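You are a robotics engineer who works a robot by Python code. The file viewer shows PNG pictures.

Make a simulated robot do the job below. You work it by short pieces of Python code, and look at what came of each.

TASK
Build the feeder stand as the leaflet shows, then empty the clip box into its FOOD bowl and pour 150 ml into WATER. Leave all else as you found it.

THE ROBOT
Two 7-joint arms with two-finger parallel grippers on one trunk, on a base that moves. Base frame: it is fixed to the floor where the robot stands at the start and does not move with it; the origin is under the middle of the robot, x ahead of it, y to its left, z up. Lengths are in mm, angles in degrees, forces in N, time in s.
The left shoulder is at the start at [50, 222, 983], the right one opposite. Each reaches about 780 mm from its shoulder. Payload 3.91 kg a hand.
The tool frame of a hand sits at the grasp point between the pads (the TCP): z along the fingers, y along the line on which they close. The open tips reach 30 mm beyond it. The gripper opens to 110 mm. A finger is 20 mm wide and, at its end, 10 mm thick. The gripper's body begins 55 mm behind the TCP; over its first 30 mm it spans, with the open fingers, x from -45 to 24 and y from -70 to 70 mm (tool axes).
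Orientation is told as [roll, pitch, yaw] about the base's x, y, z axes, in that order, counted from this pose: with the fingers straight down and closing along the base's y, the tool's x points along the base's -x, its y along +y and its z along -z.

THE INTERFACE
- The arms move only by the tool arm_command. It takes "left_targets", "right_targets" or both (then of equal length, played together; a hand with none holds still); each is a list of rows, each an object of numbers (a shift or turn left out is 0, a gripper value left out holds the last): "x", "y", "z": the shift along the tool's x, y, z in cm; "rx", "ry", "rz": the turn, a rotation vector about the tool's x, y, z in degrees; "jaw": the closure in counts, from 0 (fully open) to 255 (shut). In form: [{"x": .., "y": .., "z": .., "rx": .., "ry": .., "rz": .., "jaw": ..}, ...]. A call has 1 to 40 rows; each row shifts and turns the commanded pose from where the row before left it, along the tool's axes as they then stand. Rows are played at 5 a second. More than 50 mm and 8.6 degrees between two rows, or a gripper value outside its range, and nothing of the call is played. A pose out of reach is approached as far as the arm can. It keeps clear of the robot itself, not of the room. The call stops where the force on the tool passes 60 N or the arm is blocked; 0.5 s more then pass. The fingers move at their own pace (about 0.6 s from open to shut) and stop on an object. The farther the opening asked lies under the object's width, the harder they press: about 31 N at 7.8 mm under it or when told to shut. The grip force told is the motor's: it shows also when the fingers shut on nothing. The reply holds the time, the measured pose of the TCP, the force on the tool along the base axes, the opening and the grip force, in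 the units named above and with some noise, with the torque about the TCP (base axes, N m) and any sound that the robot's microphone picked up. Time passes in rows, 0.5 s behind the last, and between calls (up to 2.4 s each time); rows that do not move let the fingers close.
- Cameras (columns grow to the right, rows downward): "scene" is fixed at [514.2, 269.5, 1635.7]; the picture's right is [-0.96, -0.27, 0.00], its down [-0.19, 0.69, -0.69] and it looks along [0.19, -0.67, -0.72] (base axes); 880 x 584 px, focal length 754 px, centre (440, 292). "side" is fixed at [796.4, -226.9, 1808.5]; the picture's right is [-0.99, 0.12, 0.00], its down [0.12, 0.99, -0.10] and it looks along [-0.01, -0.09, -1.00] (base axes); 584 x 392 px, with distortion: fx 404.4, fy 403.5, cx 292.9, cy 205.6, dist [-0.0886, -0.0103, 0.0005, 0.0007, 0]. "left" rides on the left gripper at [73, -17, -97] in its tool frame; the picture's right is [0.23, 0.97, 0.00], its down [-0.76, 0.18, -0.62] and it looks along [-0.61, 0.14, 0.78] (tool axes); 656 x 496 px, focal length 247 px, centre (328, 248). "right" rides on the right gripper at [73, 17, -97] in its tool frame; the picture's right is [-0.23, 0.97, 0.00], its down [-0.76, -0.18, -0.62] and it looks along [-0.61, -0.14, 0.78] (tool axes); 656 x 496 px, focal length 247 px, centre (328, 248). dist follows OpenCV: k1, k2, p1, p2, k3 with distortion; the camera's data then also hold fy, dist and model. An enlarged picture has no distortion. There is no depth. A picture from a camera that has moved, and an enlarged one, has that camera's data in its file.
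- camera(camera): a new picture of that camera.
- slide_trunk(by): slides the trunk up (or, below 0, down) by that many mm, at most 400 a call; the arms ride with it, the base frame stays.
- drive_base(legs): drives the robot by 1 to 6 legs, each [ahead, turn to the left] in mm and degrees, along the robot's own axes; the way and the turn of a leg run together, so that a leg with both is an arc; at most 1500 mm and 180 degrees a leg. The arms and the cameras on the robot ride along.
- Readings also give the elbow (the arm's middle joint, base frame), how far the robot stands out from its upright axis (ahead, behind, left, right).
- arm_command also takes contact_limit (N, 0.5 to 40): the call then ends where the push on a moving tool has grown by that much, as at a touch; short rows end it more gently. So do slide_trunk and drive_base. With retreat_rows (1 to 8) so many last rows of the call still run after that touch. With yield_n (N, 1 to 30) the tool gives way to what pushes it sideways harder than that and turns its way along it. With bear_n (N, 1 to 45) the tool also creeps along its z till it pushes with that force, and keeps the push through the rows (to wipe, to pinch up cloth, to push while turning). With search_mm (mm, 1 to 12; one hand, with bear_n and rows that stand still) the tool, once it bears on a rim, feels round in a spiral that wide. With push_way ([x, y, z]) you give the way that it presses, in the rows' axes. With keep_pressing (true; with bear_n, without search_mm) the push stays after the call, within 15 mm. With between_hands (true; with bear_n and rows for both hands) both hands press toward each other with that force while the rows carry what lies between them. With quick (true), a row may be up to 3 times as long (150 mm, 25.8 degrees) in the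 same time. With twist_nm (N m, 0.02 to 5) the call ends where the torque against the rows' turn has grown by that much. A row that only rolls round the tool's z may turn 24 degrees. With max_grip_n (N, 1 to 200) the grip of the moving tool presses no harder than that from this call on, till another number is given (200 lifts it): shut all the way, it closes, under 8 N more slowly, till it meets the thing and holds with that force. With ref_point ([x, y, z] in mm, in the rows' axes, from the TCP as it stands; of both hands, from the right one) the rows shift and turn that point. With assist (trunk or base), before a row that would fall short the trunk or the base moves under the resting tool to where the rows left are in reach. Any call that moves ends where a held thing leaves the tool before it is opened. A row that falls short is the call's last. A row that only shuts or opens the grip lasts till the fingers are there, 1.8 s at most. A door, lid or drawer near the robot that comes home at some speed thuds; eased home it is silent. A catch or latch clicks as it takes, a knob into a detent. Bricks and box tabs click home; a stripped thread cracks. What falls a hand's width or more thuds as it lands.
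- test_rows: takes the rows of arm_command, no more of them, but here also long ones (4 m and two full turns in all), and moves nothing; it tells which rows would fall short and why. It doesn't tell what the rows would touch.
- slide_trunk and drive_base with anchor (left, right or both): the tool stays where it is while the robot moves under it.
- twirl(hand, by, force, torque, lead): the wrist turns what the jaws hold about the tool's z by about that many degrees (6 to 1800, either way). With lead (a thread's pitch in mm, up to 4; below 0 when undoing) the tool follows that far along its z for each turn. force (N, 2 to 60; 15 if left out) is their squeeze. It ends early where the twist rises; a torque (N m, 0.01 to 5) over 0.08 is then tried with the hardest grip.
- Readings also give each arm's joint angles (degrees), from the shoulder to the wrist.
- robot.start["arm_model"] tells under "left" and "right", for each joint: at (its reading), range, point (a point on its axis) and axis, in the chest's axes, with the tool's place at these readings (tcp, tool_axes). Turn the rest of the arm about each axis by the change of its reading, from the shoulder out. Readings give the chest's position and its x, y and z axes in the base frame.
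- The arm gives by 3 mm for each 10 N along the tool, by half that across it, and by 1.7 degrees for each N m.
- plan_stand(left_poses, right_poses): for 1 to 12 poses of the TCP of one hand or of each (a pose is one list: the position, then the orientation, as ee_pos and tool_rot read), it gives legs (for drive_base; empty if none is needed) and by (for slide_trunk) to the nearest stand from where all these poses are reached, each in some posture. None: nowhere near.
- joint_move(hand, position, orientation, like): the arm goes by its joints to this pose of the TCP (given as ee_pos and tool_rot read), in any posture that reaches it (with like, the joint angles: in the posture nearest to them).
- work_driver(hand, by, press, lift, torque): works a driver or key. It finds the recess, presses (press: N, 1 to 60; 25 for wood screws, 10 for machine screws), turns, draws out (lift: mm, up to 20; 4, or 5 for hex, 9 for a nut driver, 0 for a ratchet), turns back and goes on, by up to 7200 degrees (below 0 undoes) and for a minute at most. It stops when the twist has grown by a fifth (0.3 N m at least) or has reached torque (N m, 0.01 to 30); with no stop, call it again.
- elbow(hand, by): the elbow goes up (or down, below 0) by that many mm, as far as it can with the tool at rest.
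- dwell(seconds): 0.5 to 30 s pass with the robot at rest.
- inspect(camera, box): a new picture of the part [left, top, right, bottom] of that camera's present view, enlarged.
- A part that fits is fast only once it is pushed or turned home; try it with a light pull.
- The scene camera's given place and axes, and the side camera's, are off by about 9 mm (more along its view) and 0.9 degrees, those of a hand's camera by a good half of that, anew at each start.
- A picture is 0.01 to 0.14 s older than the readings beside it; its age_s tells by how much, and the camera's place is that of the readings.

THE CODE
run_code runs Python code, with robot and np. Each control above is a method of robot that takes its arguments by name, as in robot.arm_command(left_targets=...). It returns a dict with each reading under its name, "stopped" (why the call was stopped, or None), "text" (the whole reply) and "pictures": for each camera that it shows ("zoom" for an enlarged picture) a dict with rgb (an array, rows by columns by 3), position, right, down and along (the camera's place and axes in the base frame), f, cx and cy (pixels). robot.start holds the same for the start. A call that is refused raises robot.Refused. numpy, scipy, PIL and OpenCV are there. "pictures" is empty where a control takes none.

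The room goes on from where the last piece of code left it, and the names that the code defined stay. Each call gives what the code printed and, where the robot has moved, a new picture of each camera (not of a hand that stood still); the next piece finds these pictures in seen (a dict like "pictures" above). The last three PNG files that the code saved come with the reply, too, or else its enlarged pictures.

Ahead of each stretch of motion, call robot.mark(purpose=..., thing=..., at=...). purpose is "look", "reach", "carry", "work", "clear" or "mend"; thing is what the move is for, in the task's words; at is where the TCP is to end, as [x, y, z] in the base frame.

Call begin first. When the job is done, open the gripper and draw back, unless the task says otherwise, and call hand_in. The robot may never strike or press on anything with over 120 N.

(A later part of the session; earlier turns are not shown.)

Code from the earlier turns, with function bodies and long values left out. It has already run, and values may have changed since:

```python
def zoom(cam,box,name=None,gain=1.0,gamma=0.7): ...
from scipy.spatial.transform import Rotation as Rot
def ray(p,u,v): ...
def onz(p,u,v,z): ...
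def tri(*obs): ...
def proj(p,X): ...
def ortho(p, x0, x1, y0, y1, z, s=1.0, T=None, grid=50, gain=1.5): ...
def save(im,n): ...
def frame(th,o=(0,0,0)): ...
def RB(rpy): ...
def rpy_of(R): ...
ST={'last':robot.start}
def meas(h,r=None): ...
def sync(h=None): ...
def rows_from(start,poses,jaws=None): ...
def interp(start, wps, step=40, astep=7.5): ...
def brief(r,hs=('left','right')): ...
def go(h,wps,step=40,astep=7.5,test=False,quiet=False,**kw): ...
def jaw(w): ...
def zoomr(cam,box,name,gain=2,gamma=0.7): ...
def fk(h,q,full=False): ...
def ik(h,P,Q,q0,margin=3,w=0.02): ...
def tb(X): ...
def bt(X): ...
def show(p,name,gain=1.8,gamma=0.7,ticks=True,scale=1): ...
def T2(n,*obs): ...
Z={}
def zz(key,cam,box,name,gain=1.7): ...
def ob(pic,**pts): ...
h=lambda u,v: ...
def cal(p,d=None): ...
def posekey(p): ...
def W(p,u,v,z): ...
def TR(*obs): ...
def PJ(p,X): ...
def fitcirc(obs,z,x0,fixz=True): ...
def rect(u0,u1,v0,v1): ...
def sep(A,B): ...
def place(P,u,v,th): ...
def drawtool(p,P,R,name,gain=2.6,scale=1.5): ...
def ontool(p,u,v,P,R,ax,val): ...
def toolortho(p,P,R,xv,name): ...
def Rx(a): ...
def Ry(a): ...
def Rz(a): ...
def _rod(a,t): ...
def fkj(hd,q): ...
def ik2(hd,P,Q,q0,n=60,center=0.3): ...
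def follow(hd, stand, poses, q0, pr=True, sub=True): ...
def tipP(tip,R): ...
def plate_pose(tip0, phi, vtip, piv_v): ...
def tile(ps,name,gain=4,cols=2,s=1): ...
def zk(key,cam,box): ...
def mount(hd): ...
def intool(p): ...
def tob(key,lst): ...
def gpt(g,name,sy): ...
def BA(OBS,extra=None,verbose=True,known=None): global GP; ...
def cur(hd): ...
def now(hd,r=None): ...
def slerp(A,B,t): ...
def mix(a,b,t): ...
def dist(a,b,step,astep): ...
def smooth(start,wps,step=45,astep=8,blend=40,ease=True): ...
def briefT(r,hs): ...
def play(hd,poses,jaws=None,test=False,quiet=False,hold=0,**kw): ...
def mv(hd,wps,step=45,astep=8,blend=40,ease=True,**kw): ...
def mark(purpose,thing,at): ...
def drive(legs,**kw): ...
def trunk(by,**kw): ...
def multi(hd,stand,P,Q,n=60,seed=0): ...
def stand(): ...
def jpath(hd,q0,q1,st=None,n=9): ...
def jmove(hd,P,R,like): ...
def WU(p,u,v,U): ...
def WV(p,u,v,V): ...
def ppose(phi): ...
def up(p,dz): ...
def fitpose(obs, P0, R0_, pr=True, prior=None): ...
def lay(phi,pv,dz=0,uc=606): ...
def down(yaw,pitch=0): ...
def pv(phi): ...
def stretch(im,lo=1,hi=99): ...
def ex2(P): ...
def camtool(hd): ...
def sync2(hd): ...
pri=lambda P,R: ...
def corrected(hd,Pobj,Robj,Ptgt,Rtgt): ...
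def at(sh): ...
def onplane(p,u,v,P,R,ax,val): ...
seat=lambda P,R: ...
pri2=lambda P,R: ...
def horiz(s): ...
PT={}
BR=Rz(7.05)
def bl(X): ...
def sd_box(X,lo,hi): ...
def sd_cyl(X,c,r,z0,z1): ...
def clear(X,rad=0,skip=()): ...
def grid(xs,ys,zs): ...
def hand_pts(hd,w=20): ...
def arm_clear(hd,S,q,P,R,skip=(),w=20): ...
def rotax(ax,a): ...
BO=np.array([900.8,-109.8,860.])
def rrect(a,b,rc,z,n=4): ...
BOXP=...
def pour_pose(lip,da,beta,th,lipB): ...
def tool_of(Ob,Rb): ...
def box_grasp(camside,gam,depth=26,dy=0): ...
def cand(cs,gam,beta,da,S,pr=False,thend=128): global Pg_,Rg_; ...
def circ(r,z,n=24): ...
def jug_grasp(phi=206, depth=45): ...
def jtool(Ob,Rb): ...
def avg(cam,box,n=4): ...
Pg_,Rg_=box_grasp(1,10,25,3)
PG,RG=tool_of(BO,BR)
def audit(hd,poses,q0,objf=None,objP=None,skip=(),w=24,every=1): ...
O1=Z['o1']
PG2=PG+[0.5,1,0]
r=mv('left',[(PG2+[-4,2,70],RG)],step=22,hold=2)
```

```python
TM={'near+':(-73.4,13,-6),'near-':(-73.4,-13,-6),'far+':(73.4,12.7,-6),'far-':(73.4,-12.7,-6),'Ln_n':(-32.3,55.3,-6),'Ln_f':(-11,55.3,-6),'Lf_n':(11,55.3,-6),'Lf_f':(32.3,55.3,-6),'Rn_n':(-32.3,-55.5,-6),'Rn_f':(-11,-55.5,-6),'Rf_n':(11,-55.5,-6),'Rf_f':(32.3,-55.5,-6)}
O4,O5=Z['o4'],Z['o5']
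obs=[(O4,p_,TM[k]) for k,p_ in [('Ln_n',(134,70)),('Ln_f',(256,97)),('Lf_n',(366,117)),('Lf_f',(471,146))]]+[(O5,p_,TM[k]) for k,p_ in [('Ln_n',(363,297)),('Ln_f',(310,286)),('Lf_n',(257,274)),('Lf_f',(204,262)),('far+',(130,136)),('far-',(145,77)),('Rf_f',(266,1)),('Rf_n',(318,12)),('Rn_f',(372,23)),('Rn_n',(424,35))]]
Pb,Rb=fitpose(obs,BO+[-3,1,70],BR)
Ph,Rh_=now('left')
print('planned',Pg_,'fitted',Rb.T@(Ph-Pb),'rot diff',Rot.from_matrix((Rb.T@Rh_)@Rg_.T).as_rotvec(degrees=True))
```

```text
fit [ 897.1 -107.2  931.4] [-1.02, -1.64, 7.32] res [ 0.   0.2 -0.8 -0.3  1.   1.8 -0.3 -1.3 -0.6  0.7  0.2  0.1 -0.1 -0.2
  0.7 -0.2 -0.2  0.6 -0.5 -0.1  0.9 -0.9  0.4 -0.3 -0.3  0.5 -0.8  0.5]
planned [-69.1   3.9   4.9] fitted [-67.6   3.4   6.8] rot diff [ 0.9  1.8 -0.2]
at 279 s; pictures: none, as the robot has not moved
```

```python
Pg_=np.array([-68.3,3.6,5.8]);Rg_=Rot.from_rotvec(np.radians([0.4,0.9,-0.1])).as_matrix()@box_grasp(1,10,25,3)[1]
def box_of(P,R): Rb=R@Rg_.T;return P-Rb@Pg_,Rb
LIPB=np.array([60.2,-41.7,0]);DA=115;DV=np.array([np.cos(np.radians(DA)),np.sin(np.radians(DA)),0]);FOOD=np.array([609.3,-75.2,0])
TH=[0,20,35,45,60,70,80,90,100,115,135]
LZ=[1066,1046,1018,1002,984,975,968,966,966,967,970];LB=[18,18,18,18,18,18,18,18,18,17,15]
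def bpour(th):
    lip=FOOD-DV*np.interp(th,TH,LB)+[0,0,np.interp(th,TH,LZ)]
    return tool_of(*pour_pose(lip,DA,-45,th,LIPB))
Rt0=tool_of(BO,BR)[1]
wps=[((815,-118,1074),Rz(4)@Rt0,None,45),((755,-160,1076),Rz(80)@Rt0,None,60),(*bpour(10),None,25),bpour(22)]
ps,js=smooth(cur('left'),wps,40,8)
ps2=[bpour(t) for t in np.arange(26,47,4)]
qL=np.array(ST['last']['left_joint angles'])
o=audit('left',ps+ps2+[bpour(t) for t in range(52,136,7)],qL,box_of,BOXP,w=11,every=1)
play('left',ps+ps2,test=True)
```

```text
0 [ 826. -112.  956.] e0 m39 el [ 601.  123. 1176.] arm (39.1, 'handle') obj (6.3, 'handle')
1 [ 823. -114.  995.] e0 m39 el [ 598.  122. 1196.] arm (59.9, 'handle') obj (12.7, 'handle')
2 [ 819. -116. 1034.] e0 m36 el [ 594.  120. 1214.] arm (87.2, 'jug') obj (42.1, 'handle2')
3 [ 811. -121. 1059.] e0 m34 el [ 590.  117. 1230.] arm (93.3, 'back') obj (36.6, 'leaflet')
4 [ 805. -125. 1067.] e0 m34 el [ 587.  115. 1239.] arm (91.3, 'back') obj (31.0, 'leaflet')
5 [ 798. -130. 1072.] e0 m34 el [ 585.  112. 1247.] arm (88.4, 'back') obj (32.4, 'leaflet')
6 [ 792. -134. 1074.] e0 m34 el [ 583.  108. 1253.] arm (85.1, 'back') obj (34.3, 'leaflet')
7 [ 786. -139. 1075.] e0 m34 el [ 581.  103. 1259.] arm (81.5, 'back') obj (43.7, 'leaflet')
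8 [ 780. -143. 1075.] e0 m34 el [ 580.   98. 1264.] arm (77.9, 'back') obj (50.2, 'leaflet')
9 [ 774. -147. 1075.] e0 m33 el [ 579.   92. 1268.] arm (74.9, 'back') obj (42.9, 'back')
10 [ 768. -150. 1076.] e0 m32 el [ 578.   87. 1272.] arm (72.3, 'back') obj (35.6, 'back')
11 [ 763. -154. 1076.] e0 m31 el [ 576.   81. 1276.] arm (70.3, 'back') obj (29.7, 'back')
12 [ 758. -157. 1077.] e0 m30 el [ 575.   76. 1279.] arm (68.7, 'back') obj (25.8, 'back')
13 [ 753. -160. 1077.] e0 m29 el [ 574.   72. 1282.] arm (67.5, 'back') obj (21.3, 'back')
14 [ 749. -162. 1078.] e0 m29 el [ 573.   68. 1285.] arm (65.2, 'back') obj (21.1, 'back')
15 [ 744. -165. 1078.] e0 m28 el [ 572.   65. 1287.] arm (63.3, 'back') obj (19.1, 'back')
16 [ 740. -167. 1079.] e0 m28 el [ 571.   63. 1288.] arm (62.1, 'back') obj (17.1, 'back')
17 [ 737. -168. 1080.] e0 m28 el [ 571.   63. 1289.] arm (61.7, 'back') obj (15.9, 'back')
18 [ 733. -170. 1081.] e0 m28 el [ 571.   64. 1289.] arm (61.9, 'back') obj (20.7, 'back')
19 [ 729. -171. 1082.] e0 m28 el [ 570.   66. 1290.] arm (62.7, 'back') obj (19.0, 'back')
20 [ 726. -172. 1083.] e0 m29 el [ 569.   71. 1290.] arm (64.1, 'back') obj (20.0, 'back')
21 [ 722. -173. 1085.] e0 m31 el [ 567.   79. 1292.] arm (66.2, 'back') obj (26.0, 'back')
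22 [ 718. -170. 1091.] e0 m35 el [ 562.  102. 1295.] arm (70.3, 'back') obj (28.0, 'back')
23 [ 717. -168. 1094.] e0 m36 el [ 558.  116. 1295.] arm (72.6, 'back') obj (26.9, 'back')
24 [ 716. -164. 1094.] e0 m35 el [ 555.  133. 1292.] arm (72.1, 'back') obj (24.3, 'back')
25 [ 714. -160. 1094.] e0 m34 el [ 550.  150. 1289.] arm (71.4, 'back') obj (22.0, 'back')
26 [ 712. -156. 1093.] e0 m33 el [ 546.  167. 1284.] arm (70.6, 'back') obj (20.1, 'back')
27 [ 710. -151. 1093.] e0 m32 el [ 540.  183. 1279.] arm (70.4, 'back') obj (18.8, 'back')
28 [ 707. -146. 1093.] e0 m31 el [ 533.  200. 1273.] arm (70.2, 'back') obj (17.9, 'back')
29 [ 705. -140. 1093.] e0 m31 el [ 526.  215. 1266.] arm (70.2, 'back') obj (17.2, 'bowlL')
30 [ 700. -131. 1094.] e0 m29 el [ 514.  238. 1254.] arm (71.4, 'back') obj (14.8, 'bowlR')
31 [ 695. -120. 1094.] e0 m24 el [ 498.  263. 1237.] arm (72.1, 'back') obj (12.1, 'bowlR')
32 [ 689. -107. 1093.] e0 m19 el [ 480.  285. 1217.] arm (73.7, 'back') obj (11.8, 'bowlR')
33 [ 683.  -94. 1092.] e0 m16 el [ 460.  304. 1195.] arm (75.3, 'back') obj (12.9, 'bowlR')
34 [ 677.  -81. 1090.] e0 m13 el [ 438.  319. 1173.] arm (76.6, 'back') obj (12.8, 'bowlL')
35 [ 670.  -67. 1090.] e0 m12 el [ 416.  330. 1151.] arm (80.3, 'back') obj (12.4, 'bowlL')
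36 [ 664.  -54. 1088.] e0 m11 el [ 393.  337. 1115.] arm (75.2, 'bowlL') obj (12.7, 'bowlL')
37 [ 658.  -40. 1086.] e0 m11 el [ 369.  335. 1067.] arm (67.3, 'bowlL') obj (13.8, 'bowlL')
38 [ 652.  -27. 1082.] e0 m12 el [ 341.  317. 1007.] arm (59.9, 'bowlL') obj (15.4, 'bowlL')
39 [ 646.  -14. 1076.] e0 m14 el [316. 283. 950.] arm (45.5, 'sideL') obj (16.5, 'bowlL')
40 [ 640.   -2. 1069.] e0 m17 el [297. 239. 906.] arm (31.3, 'sideL') obj (17.6, 'bowlL')
41 [ 635.   10. 1061.] e0 m20 el [285. 192. 876.] arm (18.8, 'sideL') obj (18.6, 'bowlL')
test 30 every row is in reach
at 279 s; pictures: scene, side
```

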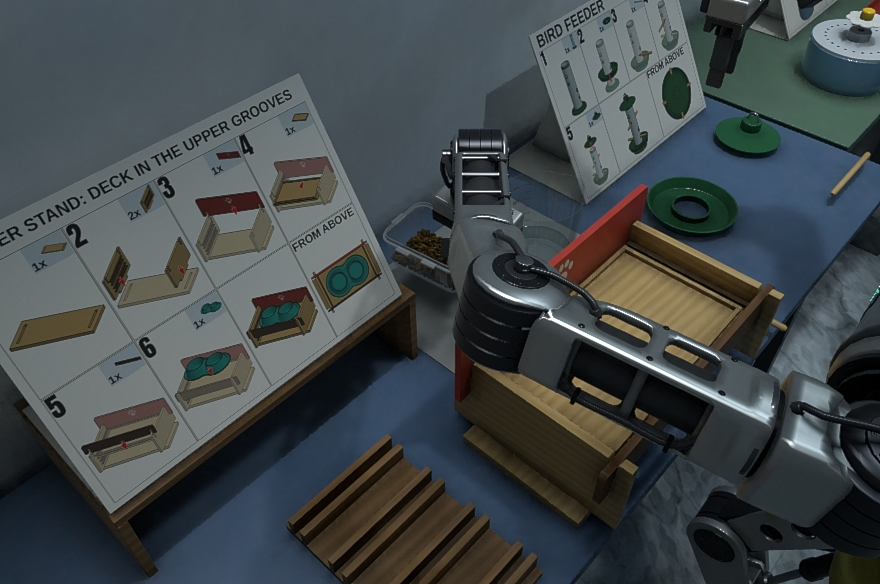

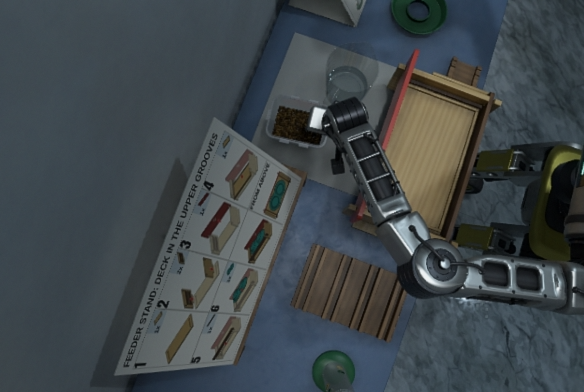

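```python
wps=[((820,-109,1078),Rz(3)@Rt0,None,40),((755,-160,1080),Rz(80)@Rt0,None,60),(*bpour(10),None,25),bpour(22)]
ps,js=smooth(cur('left'),wps,40,8)
mark('carry','clip box',bpour(46)[0])
r=play('left',ps+ps2)
def lipnow():
    Ob,Rb=box_of(*now('left'));l=Ob+Rb@LIPB;print('lip',l,'tilt',np.degrees(np.arccos(Rb[2,2])).round(1),'clear',clear(BOXP@Rb.T+Ob));return l
lipnow()
zz('p1','left',[300,100,640,360],'a.png',1.6);
```

```text
left P [ 705.3 -140.2 1094. ] tip [ 713.9 -155.1 1069.4] rpy [-27.9  22.   65.3] F [-0.9 -0.4 -1.2] T [0.04, -0.05, 0.02] w 10.5 g 31.3 el [ 521.3  212.  1283.3] q [124.6, 34.3, -110.1, 110.1, 111.4, -47.1, 140.2]
  stopped: None | t 285.1 | base [ 271.8 -174.1 1141.4] 1.8 {}
lip [ 617.1  -91.5 1002.1] tilt 45.7 clear (17.2, 'back')
at 285 s; pictures: scene, left, side, a.png
```

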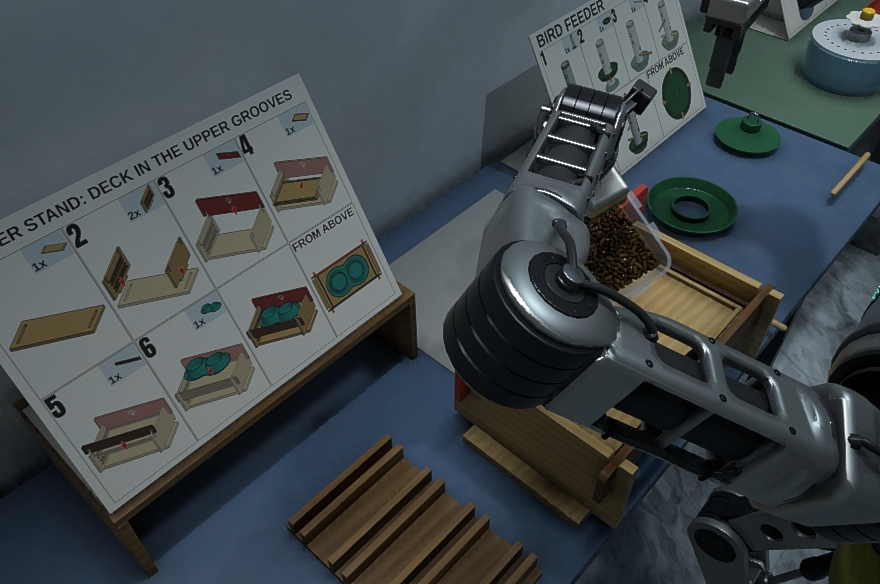

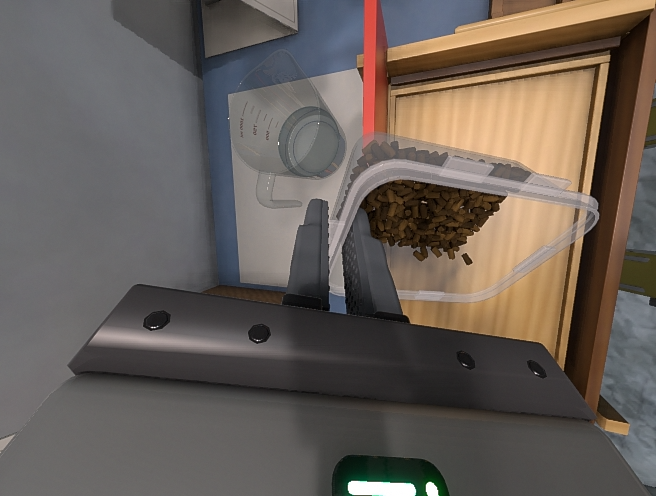

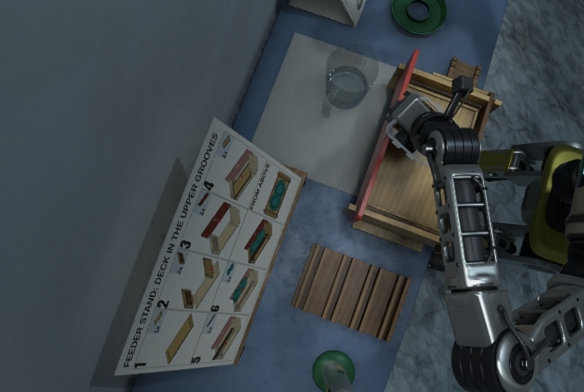

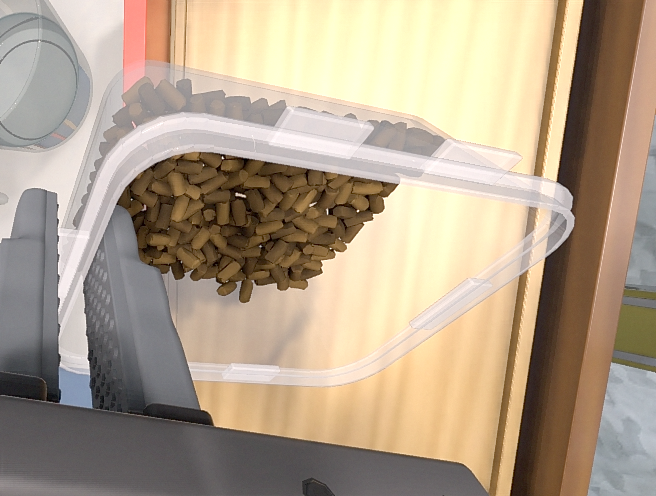

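```python
mark('work','clip box',bpour(125)[0])
r=play('left',[bpour(t) for t in np.arange(47.5,58.1,1.5)]);lipnow()
zz('p1','left',[300,100,640,360],'a.png',1.4);
```

```text
left P [ 695.8 -121.6 1093.6] tip [ 706.5 -140.7 1073.2] rpy [-38.6  29.4  60.7] F [-0.4 -0.2 -0.8] T [0.04, -0.06, 0.0] w 10.6 g 30.7 el [ 496.3  252.1 1256.4] q [122.4, 45.4, -110.8, 119.2, 104.1, -35.5, 141.4]
  stopped: None | t 287.4 | base [ 271.8 -174.1 1141.4] 1.8 {}
lip [616.7 -92.  986.5] tilt 57.8 clear (12.3, 'bowlR')
at 288 s; pictures: scene, left, side, a.png
```

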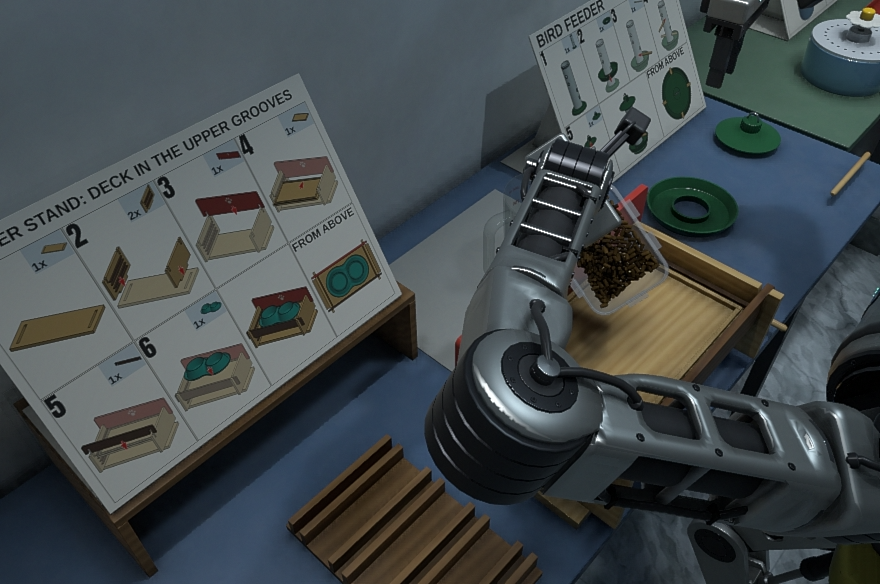

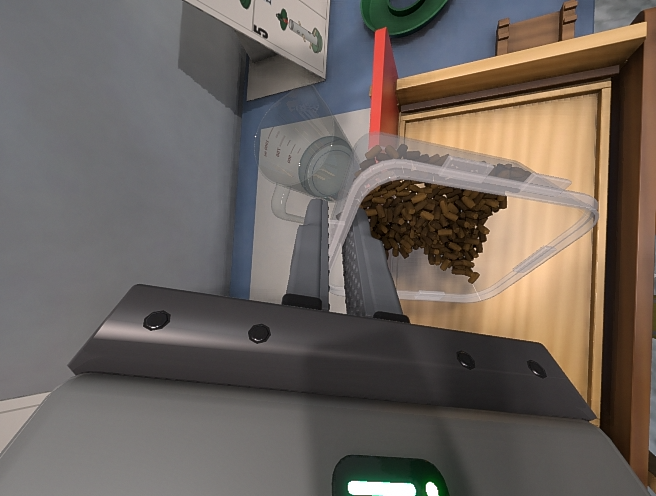

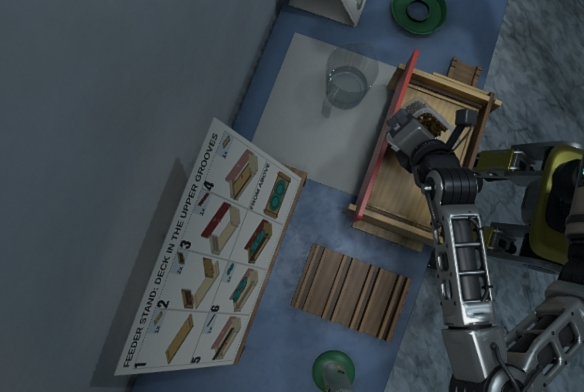

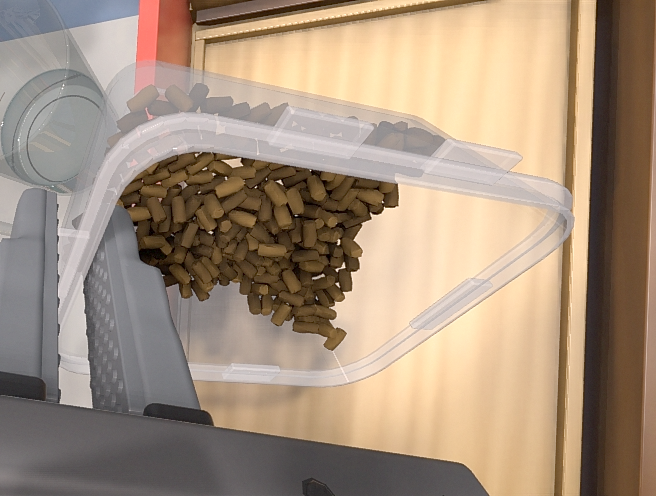

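```python
r=play('left',[bpour(t) for t in np.arange(59.25,68.1,1.25)]);lipnow()
zz('p1','left',[340,140,640,380],'a.png',1.4);
zz('p2','scene',[530,220,700,380],'b.png',1.6);
```

```text
left P [ 688.2 -105.1 1094.7] tip [ 700.3 -127.2 1078.5] rpy [-48.8  34.8  55.2] F [-0.4 -0.5 -0.7] T [0.05, -0.07, -0.03] w 10.6 g 31.1 el [ 472.3  284.7 1229.9] q [120.5, 54.0, -113.0, 125.2, 99.0, -25.1, 140.7]
  stopped: None | t 290.8 | base [ 271.8 -174.1 1141.1] 1.8 {}
lip [617.8 -93.3 978.5] tilt 68.0 clear (13.4, 'bowlR')
at 291 s; pictures: scene, left, side, a.png, b.png
```

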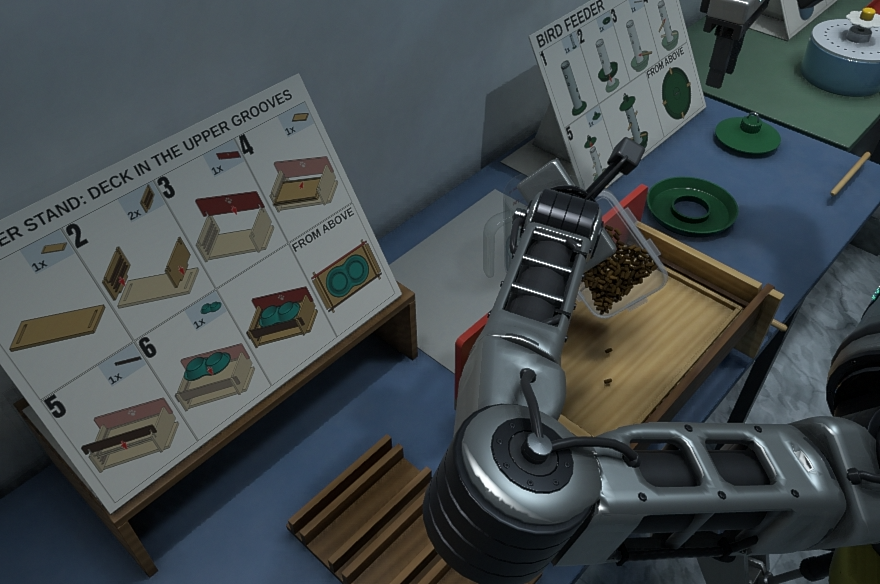

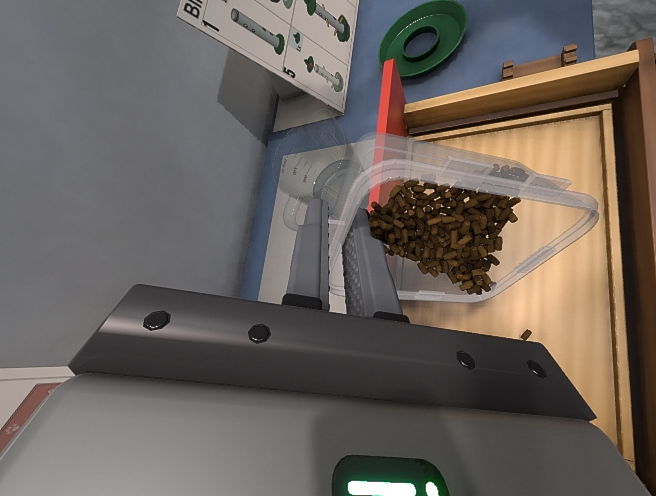

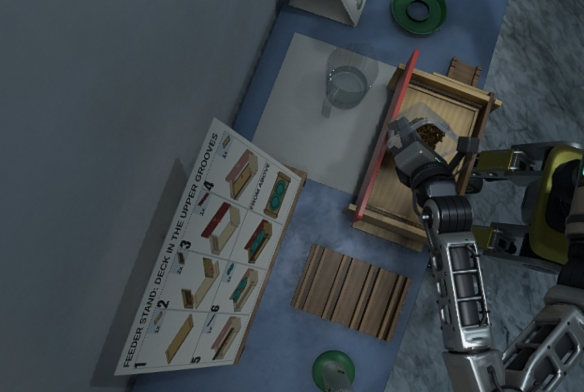

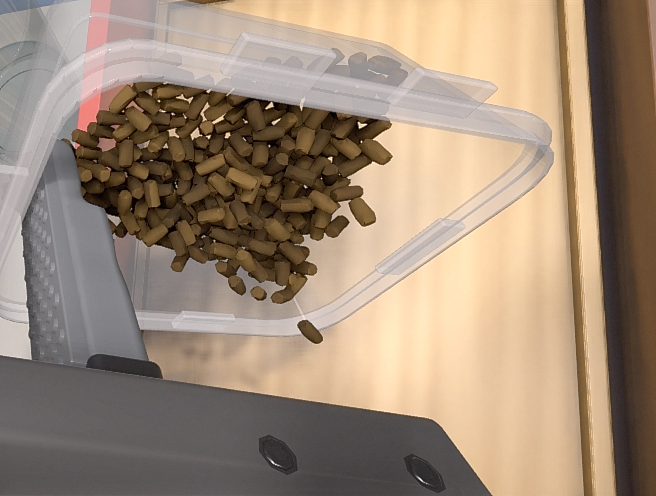

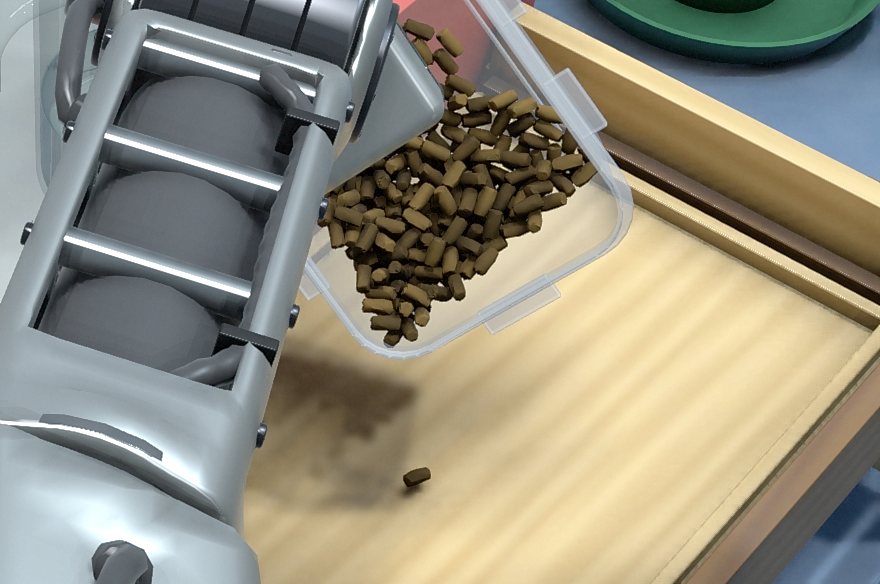

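```python
sc=robot.camera(camera='scene')['pictures']['scene'];sc['cam']='scene'
lf=robot.camera(camera='left')['pictures']['left'];lf['cam']='left'
print(W(sc,608,350,908),W(sc,607,381,908))
print(TR((sc,608,350),(lf,526,334)),TR((sc,607,381),(lf,526,334)))
zz('p2','scene',[560,320,660,410],'b.png',1.6);
zz('p1','left',[480,290,600,380],'a.png',1.3);
```

```text
[ 606.7 -108.7  908. ] [580.1 -67.  908. ]
(array([588.7, -70.3, 956.2]), [0.7, 0.7]) (array([579.9, -67.9, 907.3]), [0.5, 0.5])
at 292 s; pictures: b.png, a.png
```

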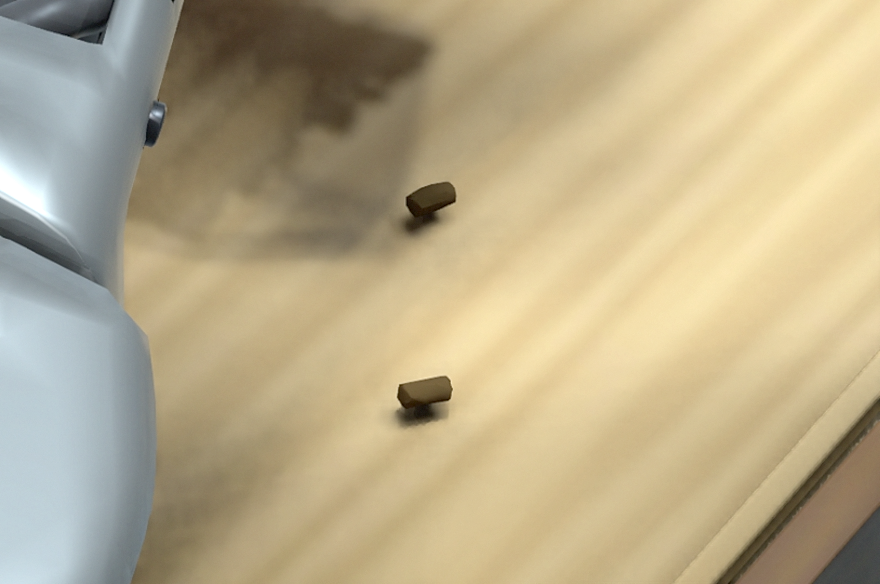

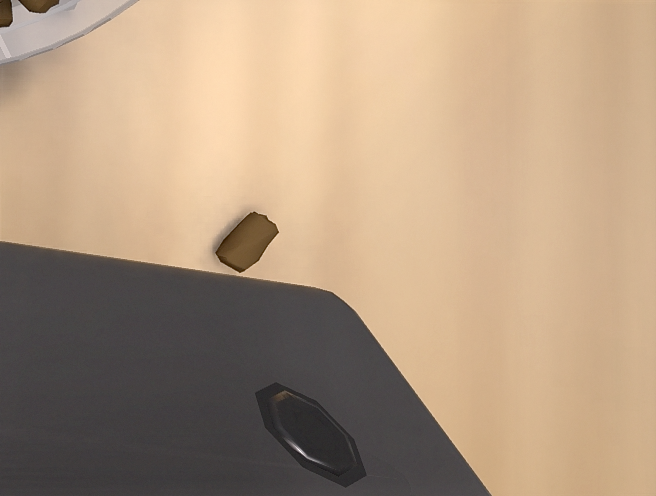

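```python
TH=[0,20,35,45,60,68,72,80,90,100,115,135]
LZ=[1066,1046,1018,1002,984,976,970,964,962,962,963,968];LB=[18,18,18,18,18,17,15,15,15,15,15,14]
r=play('left',[bpour(t) for t in np.arange(69,80.1,1.0)]);lipnow()
zz('p1','left',[340,140,640,380],'a.png',1.4);
zz('p2','scene',[530,250,700,420],'b.png',1.6);
```

```text
left P [ 677.2  -78.8 1085.6] tip [ 690.5 -103.5 1074.9] rpy [-62.2  40.1  47. ] F [-0.1  0.7 -0.9] T [0.04, -0.04, -0.04] w 10.6 g 31.6 el [ 436.6  318.5 1188.6] q [113.0, 65.3, -112.9, 130.4, 98.4, -13.5, 131.1]
  stopped: None | t 294.4 | base [ 271.8 -174.1 1141.1] 1.8 {}
lip [617.2 -89.6 963.6] tilt 79.9 clear (8.4, 'bowlL')
at 295 s; pictures: scene, left, side, a.png, b.png
```

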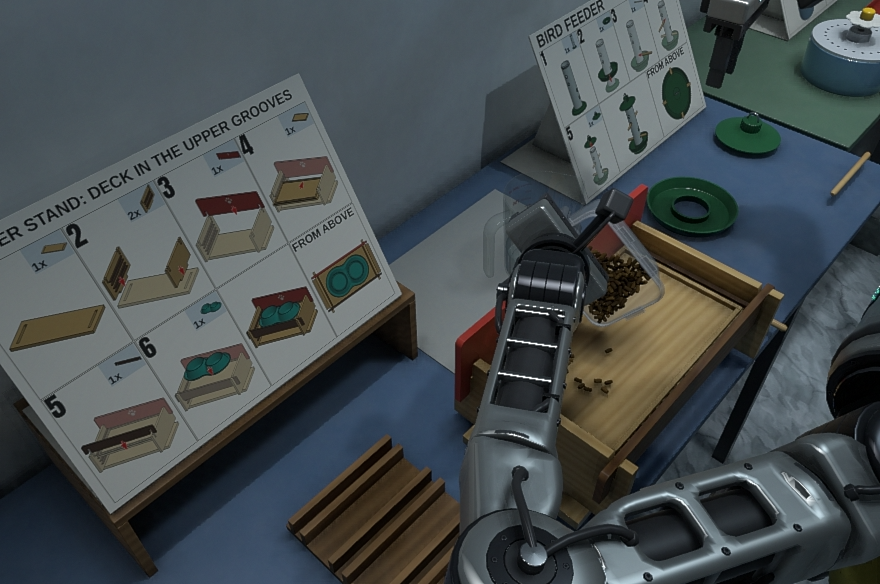

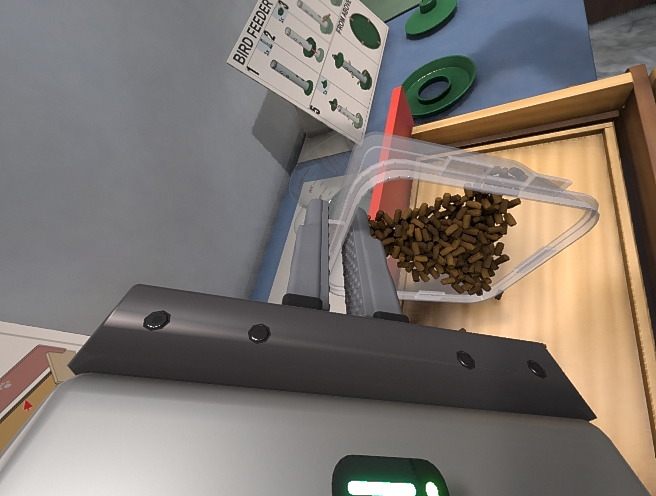

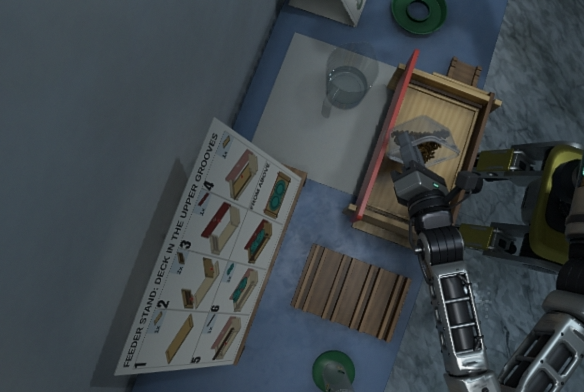

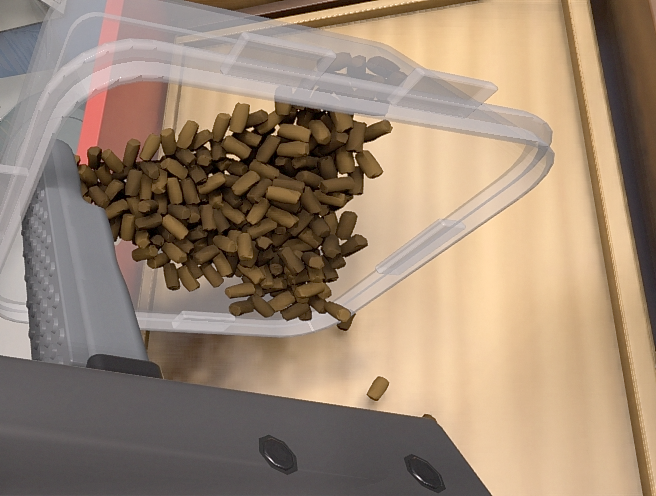

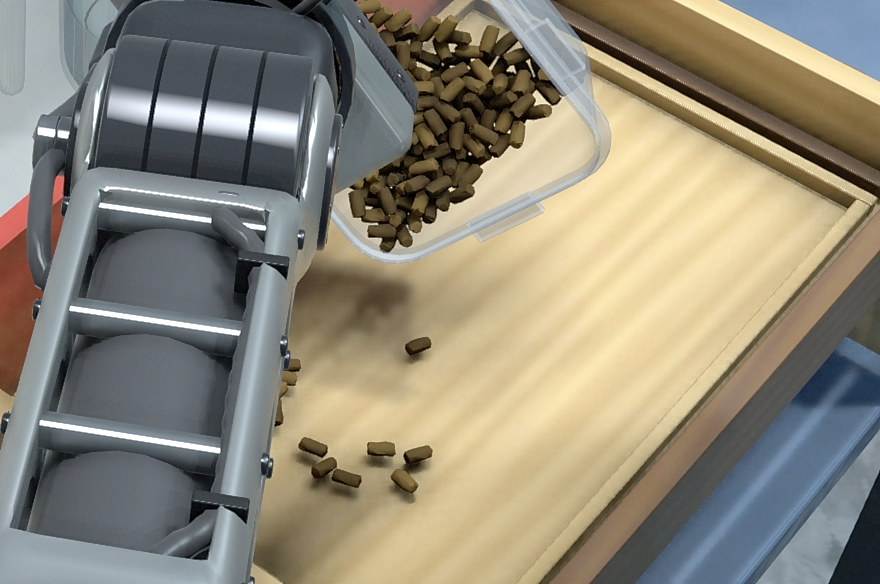

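```python
play('left',[bpour(t) for t in np.arange(82,136,2.0)],test=True)
r=play('left',[bpour(t) for t in np.arange(81,91.1,1.0)]);lipnow()
zz('p1','left',[340,140,640,380],'a.png',1.4);
zz('p2','scene',[530,250,700,420],'b.png',1.6);
```

```text
test 27 every row is in reach
left P [ 667.1  -58.2 1085.3] tip [ 681.   -84.3 1080.1] rpy [-76.2  43.1  37.5] F [ 0.2 -1.1  0.2] T [0.04, -0.01, -0.03] w 10.5 g 31.0 el [ 401.5  334.4 1135.5] q [86.5, 74.3, -91.4, 132.1, 125.3, -9.3, 94.0]
  stopped: None | t 298.5 | base [ 271.8 -174.1 1141.1] 1.8 {}
lip [617.4 -89.6 962.3] tilt 90.7 clear (8.5, 'bowlL')
at 299 s; pictures: scene, left, side, a.png, b.png
```

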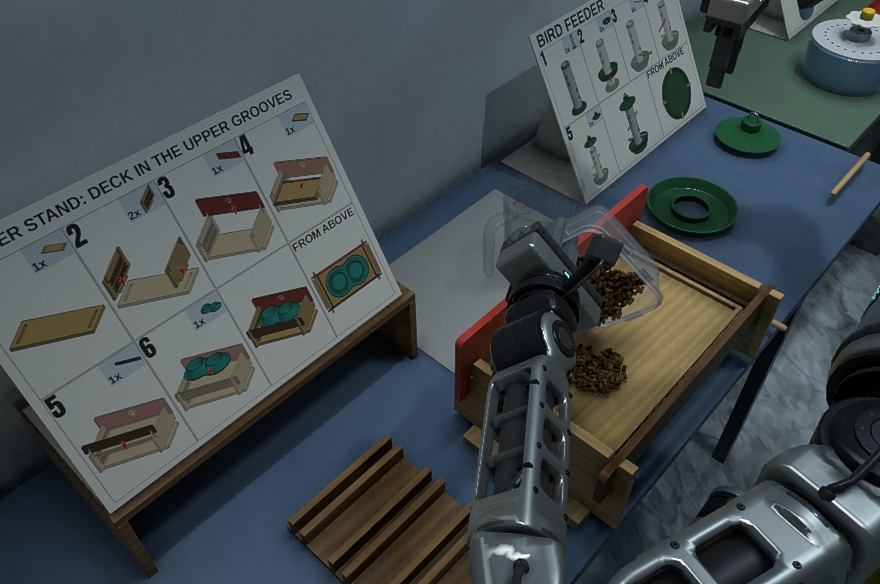

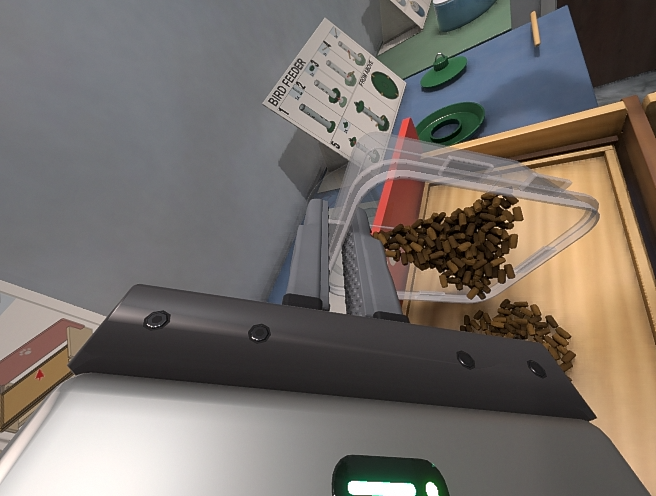

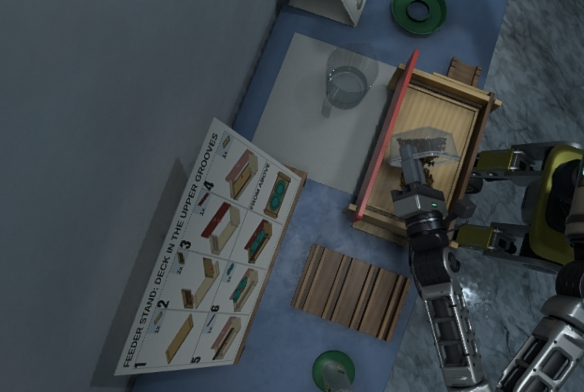

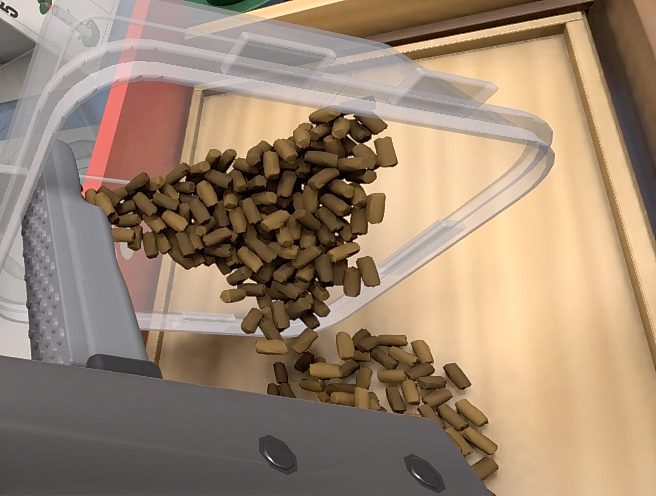

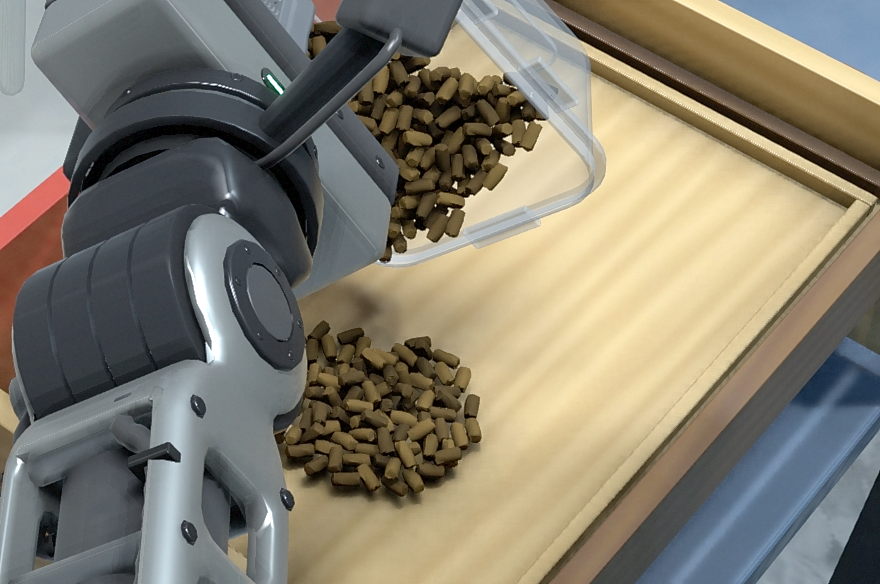

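```python
x,e=fitcirc([(Z['p2'],[(470,378),(476,430),(452,458),(413,488),(345,480),(292,450),(320,328),(420,342),(450,358)])],908,[609,-75,40]);print(x,e)
if np.hypot(x[0]-609,x[1]+75)<10:
    r=play('left',[bpour(t) for t in np.arange(92,104.1,1.0)]);lipnow()
    zz('p1','left',[340,140,640,380],'a.png',1.4);
    zz('p2','scene',[530,250,700,420],'b.png',1.6);
```

```text
[603.  -74.7  37.3] 2.151822393623064
left P [ 655.1  -33.3 1080. ] tip [ 669.2  -59.8 1081.6] rpy [-94.3  44.8  24.9] F [ 0.1  0.3 -0.7] T [0.06, -0.0, -0.02] w 10.7 g 31.2 el [ 356.4  330.7 1049.6] q [19.2, 71.0, -28.4, 131.6, 151.4, -15.8, 56.0]
  stopped: None | t 302.5 | base [ 271.8 -174.1 1140.9] 1.8 {}
lip [616.6 -90.1 962.2] tilt 103.9 clear (10.3, 'bowlL')
at 303 s; pictures: scene, left, side, a.png, b.png
```

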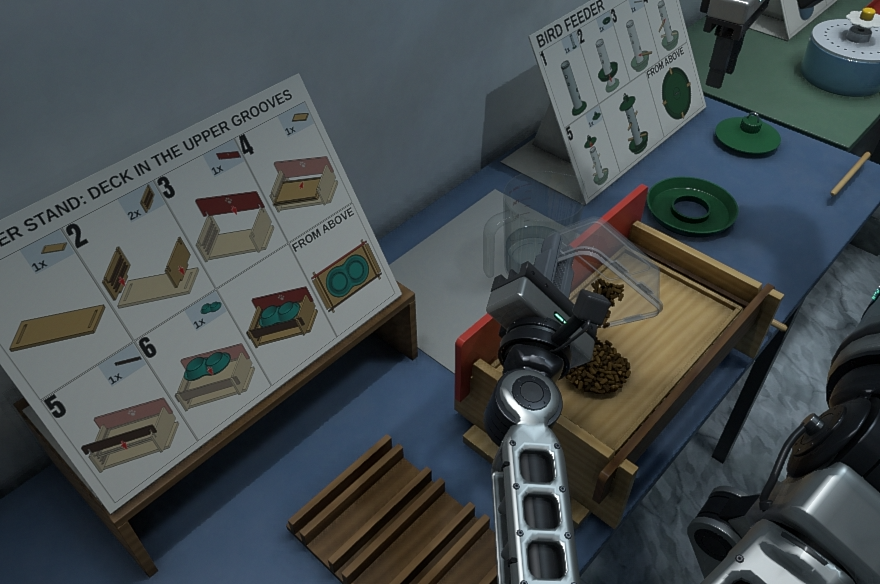

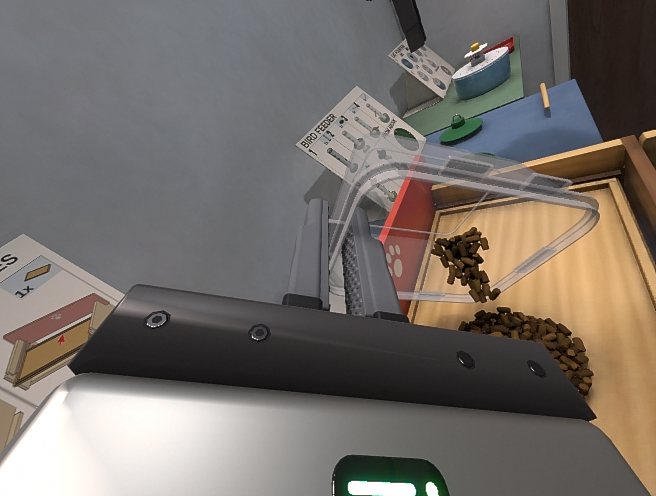

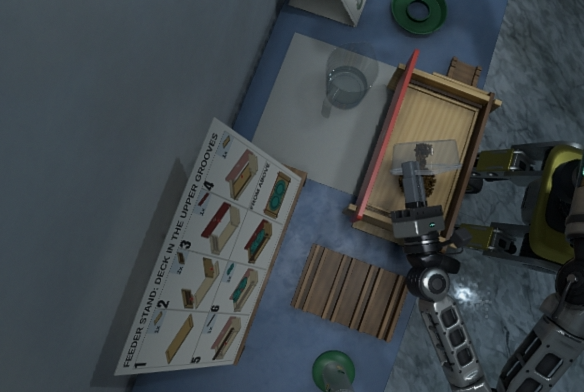

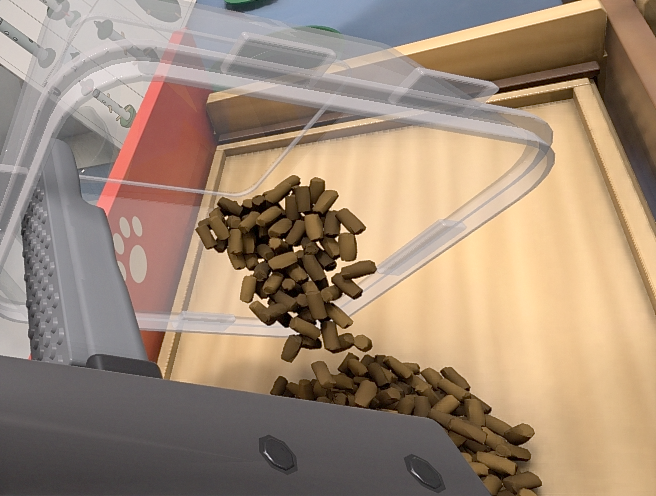

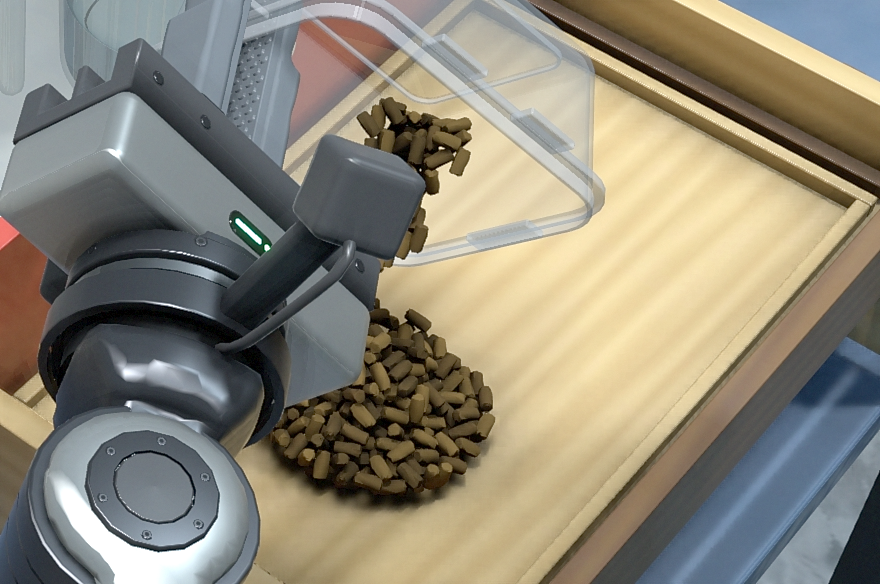

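```python
FOOD0=FOOD.copy();ps=[]
for t in np.arange(105,120.1,1.25):
    FOOD=FOOD0+np.array([-4,1,0])*min(1,(t-104)/5);ps.append(bpour(t))
r=play('left',ps);lipnow()
zz('p1','left',[340,140,640,380],'a.png',1.4);
zz('p2','scene',[530,250,700,420],'b.png',1.6);
```

```text
left P [ 635.6   -3.5 1067.8] tip [ 648.9  -28.5 1077.7] rpy [-116.4   42.2    9.7] F [-0.4  0.3  0. ] T [0.02, -0.01, 0.01] w 11.0 g 31.3 el [292.6 250.7 918.5] q [-8.3, 42.3, 1.0, 127.6, 140.9, -36.3, 53.3]
  stopped: None | t 306.7 | base [ 271.8 -174.1 1139.8] 1.8 {}
lip [611.2 -88.6 964. ] tilt 120.0 clear (13.5, 'bowlL')
at 307 s; pictures: scene, left, side, a.png, b.png
```

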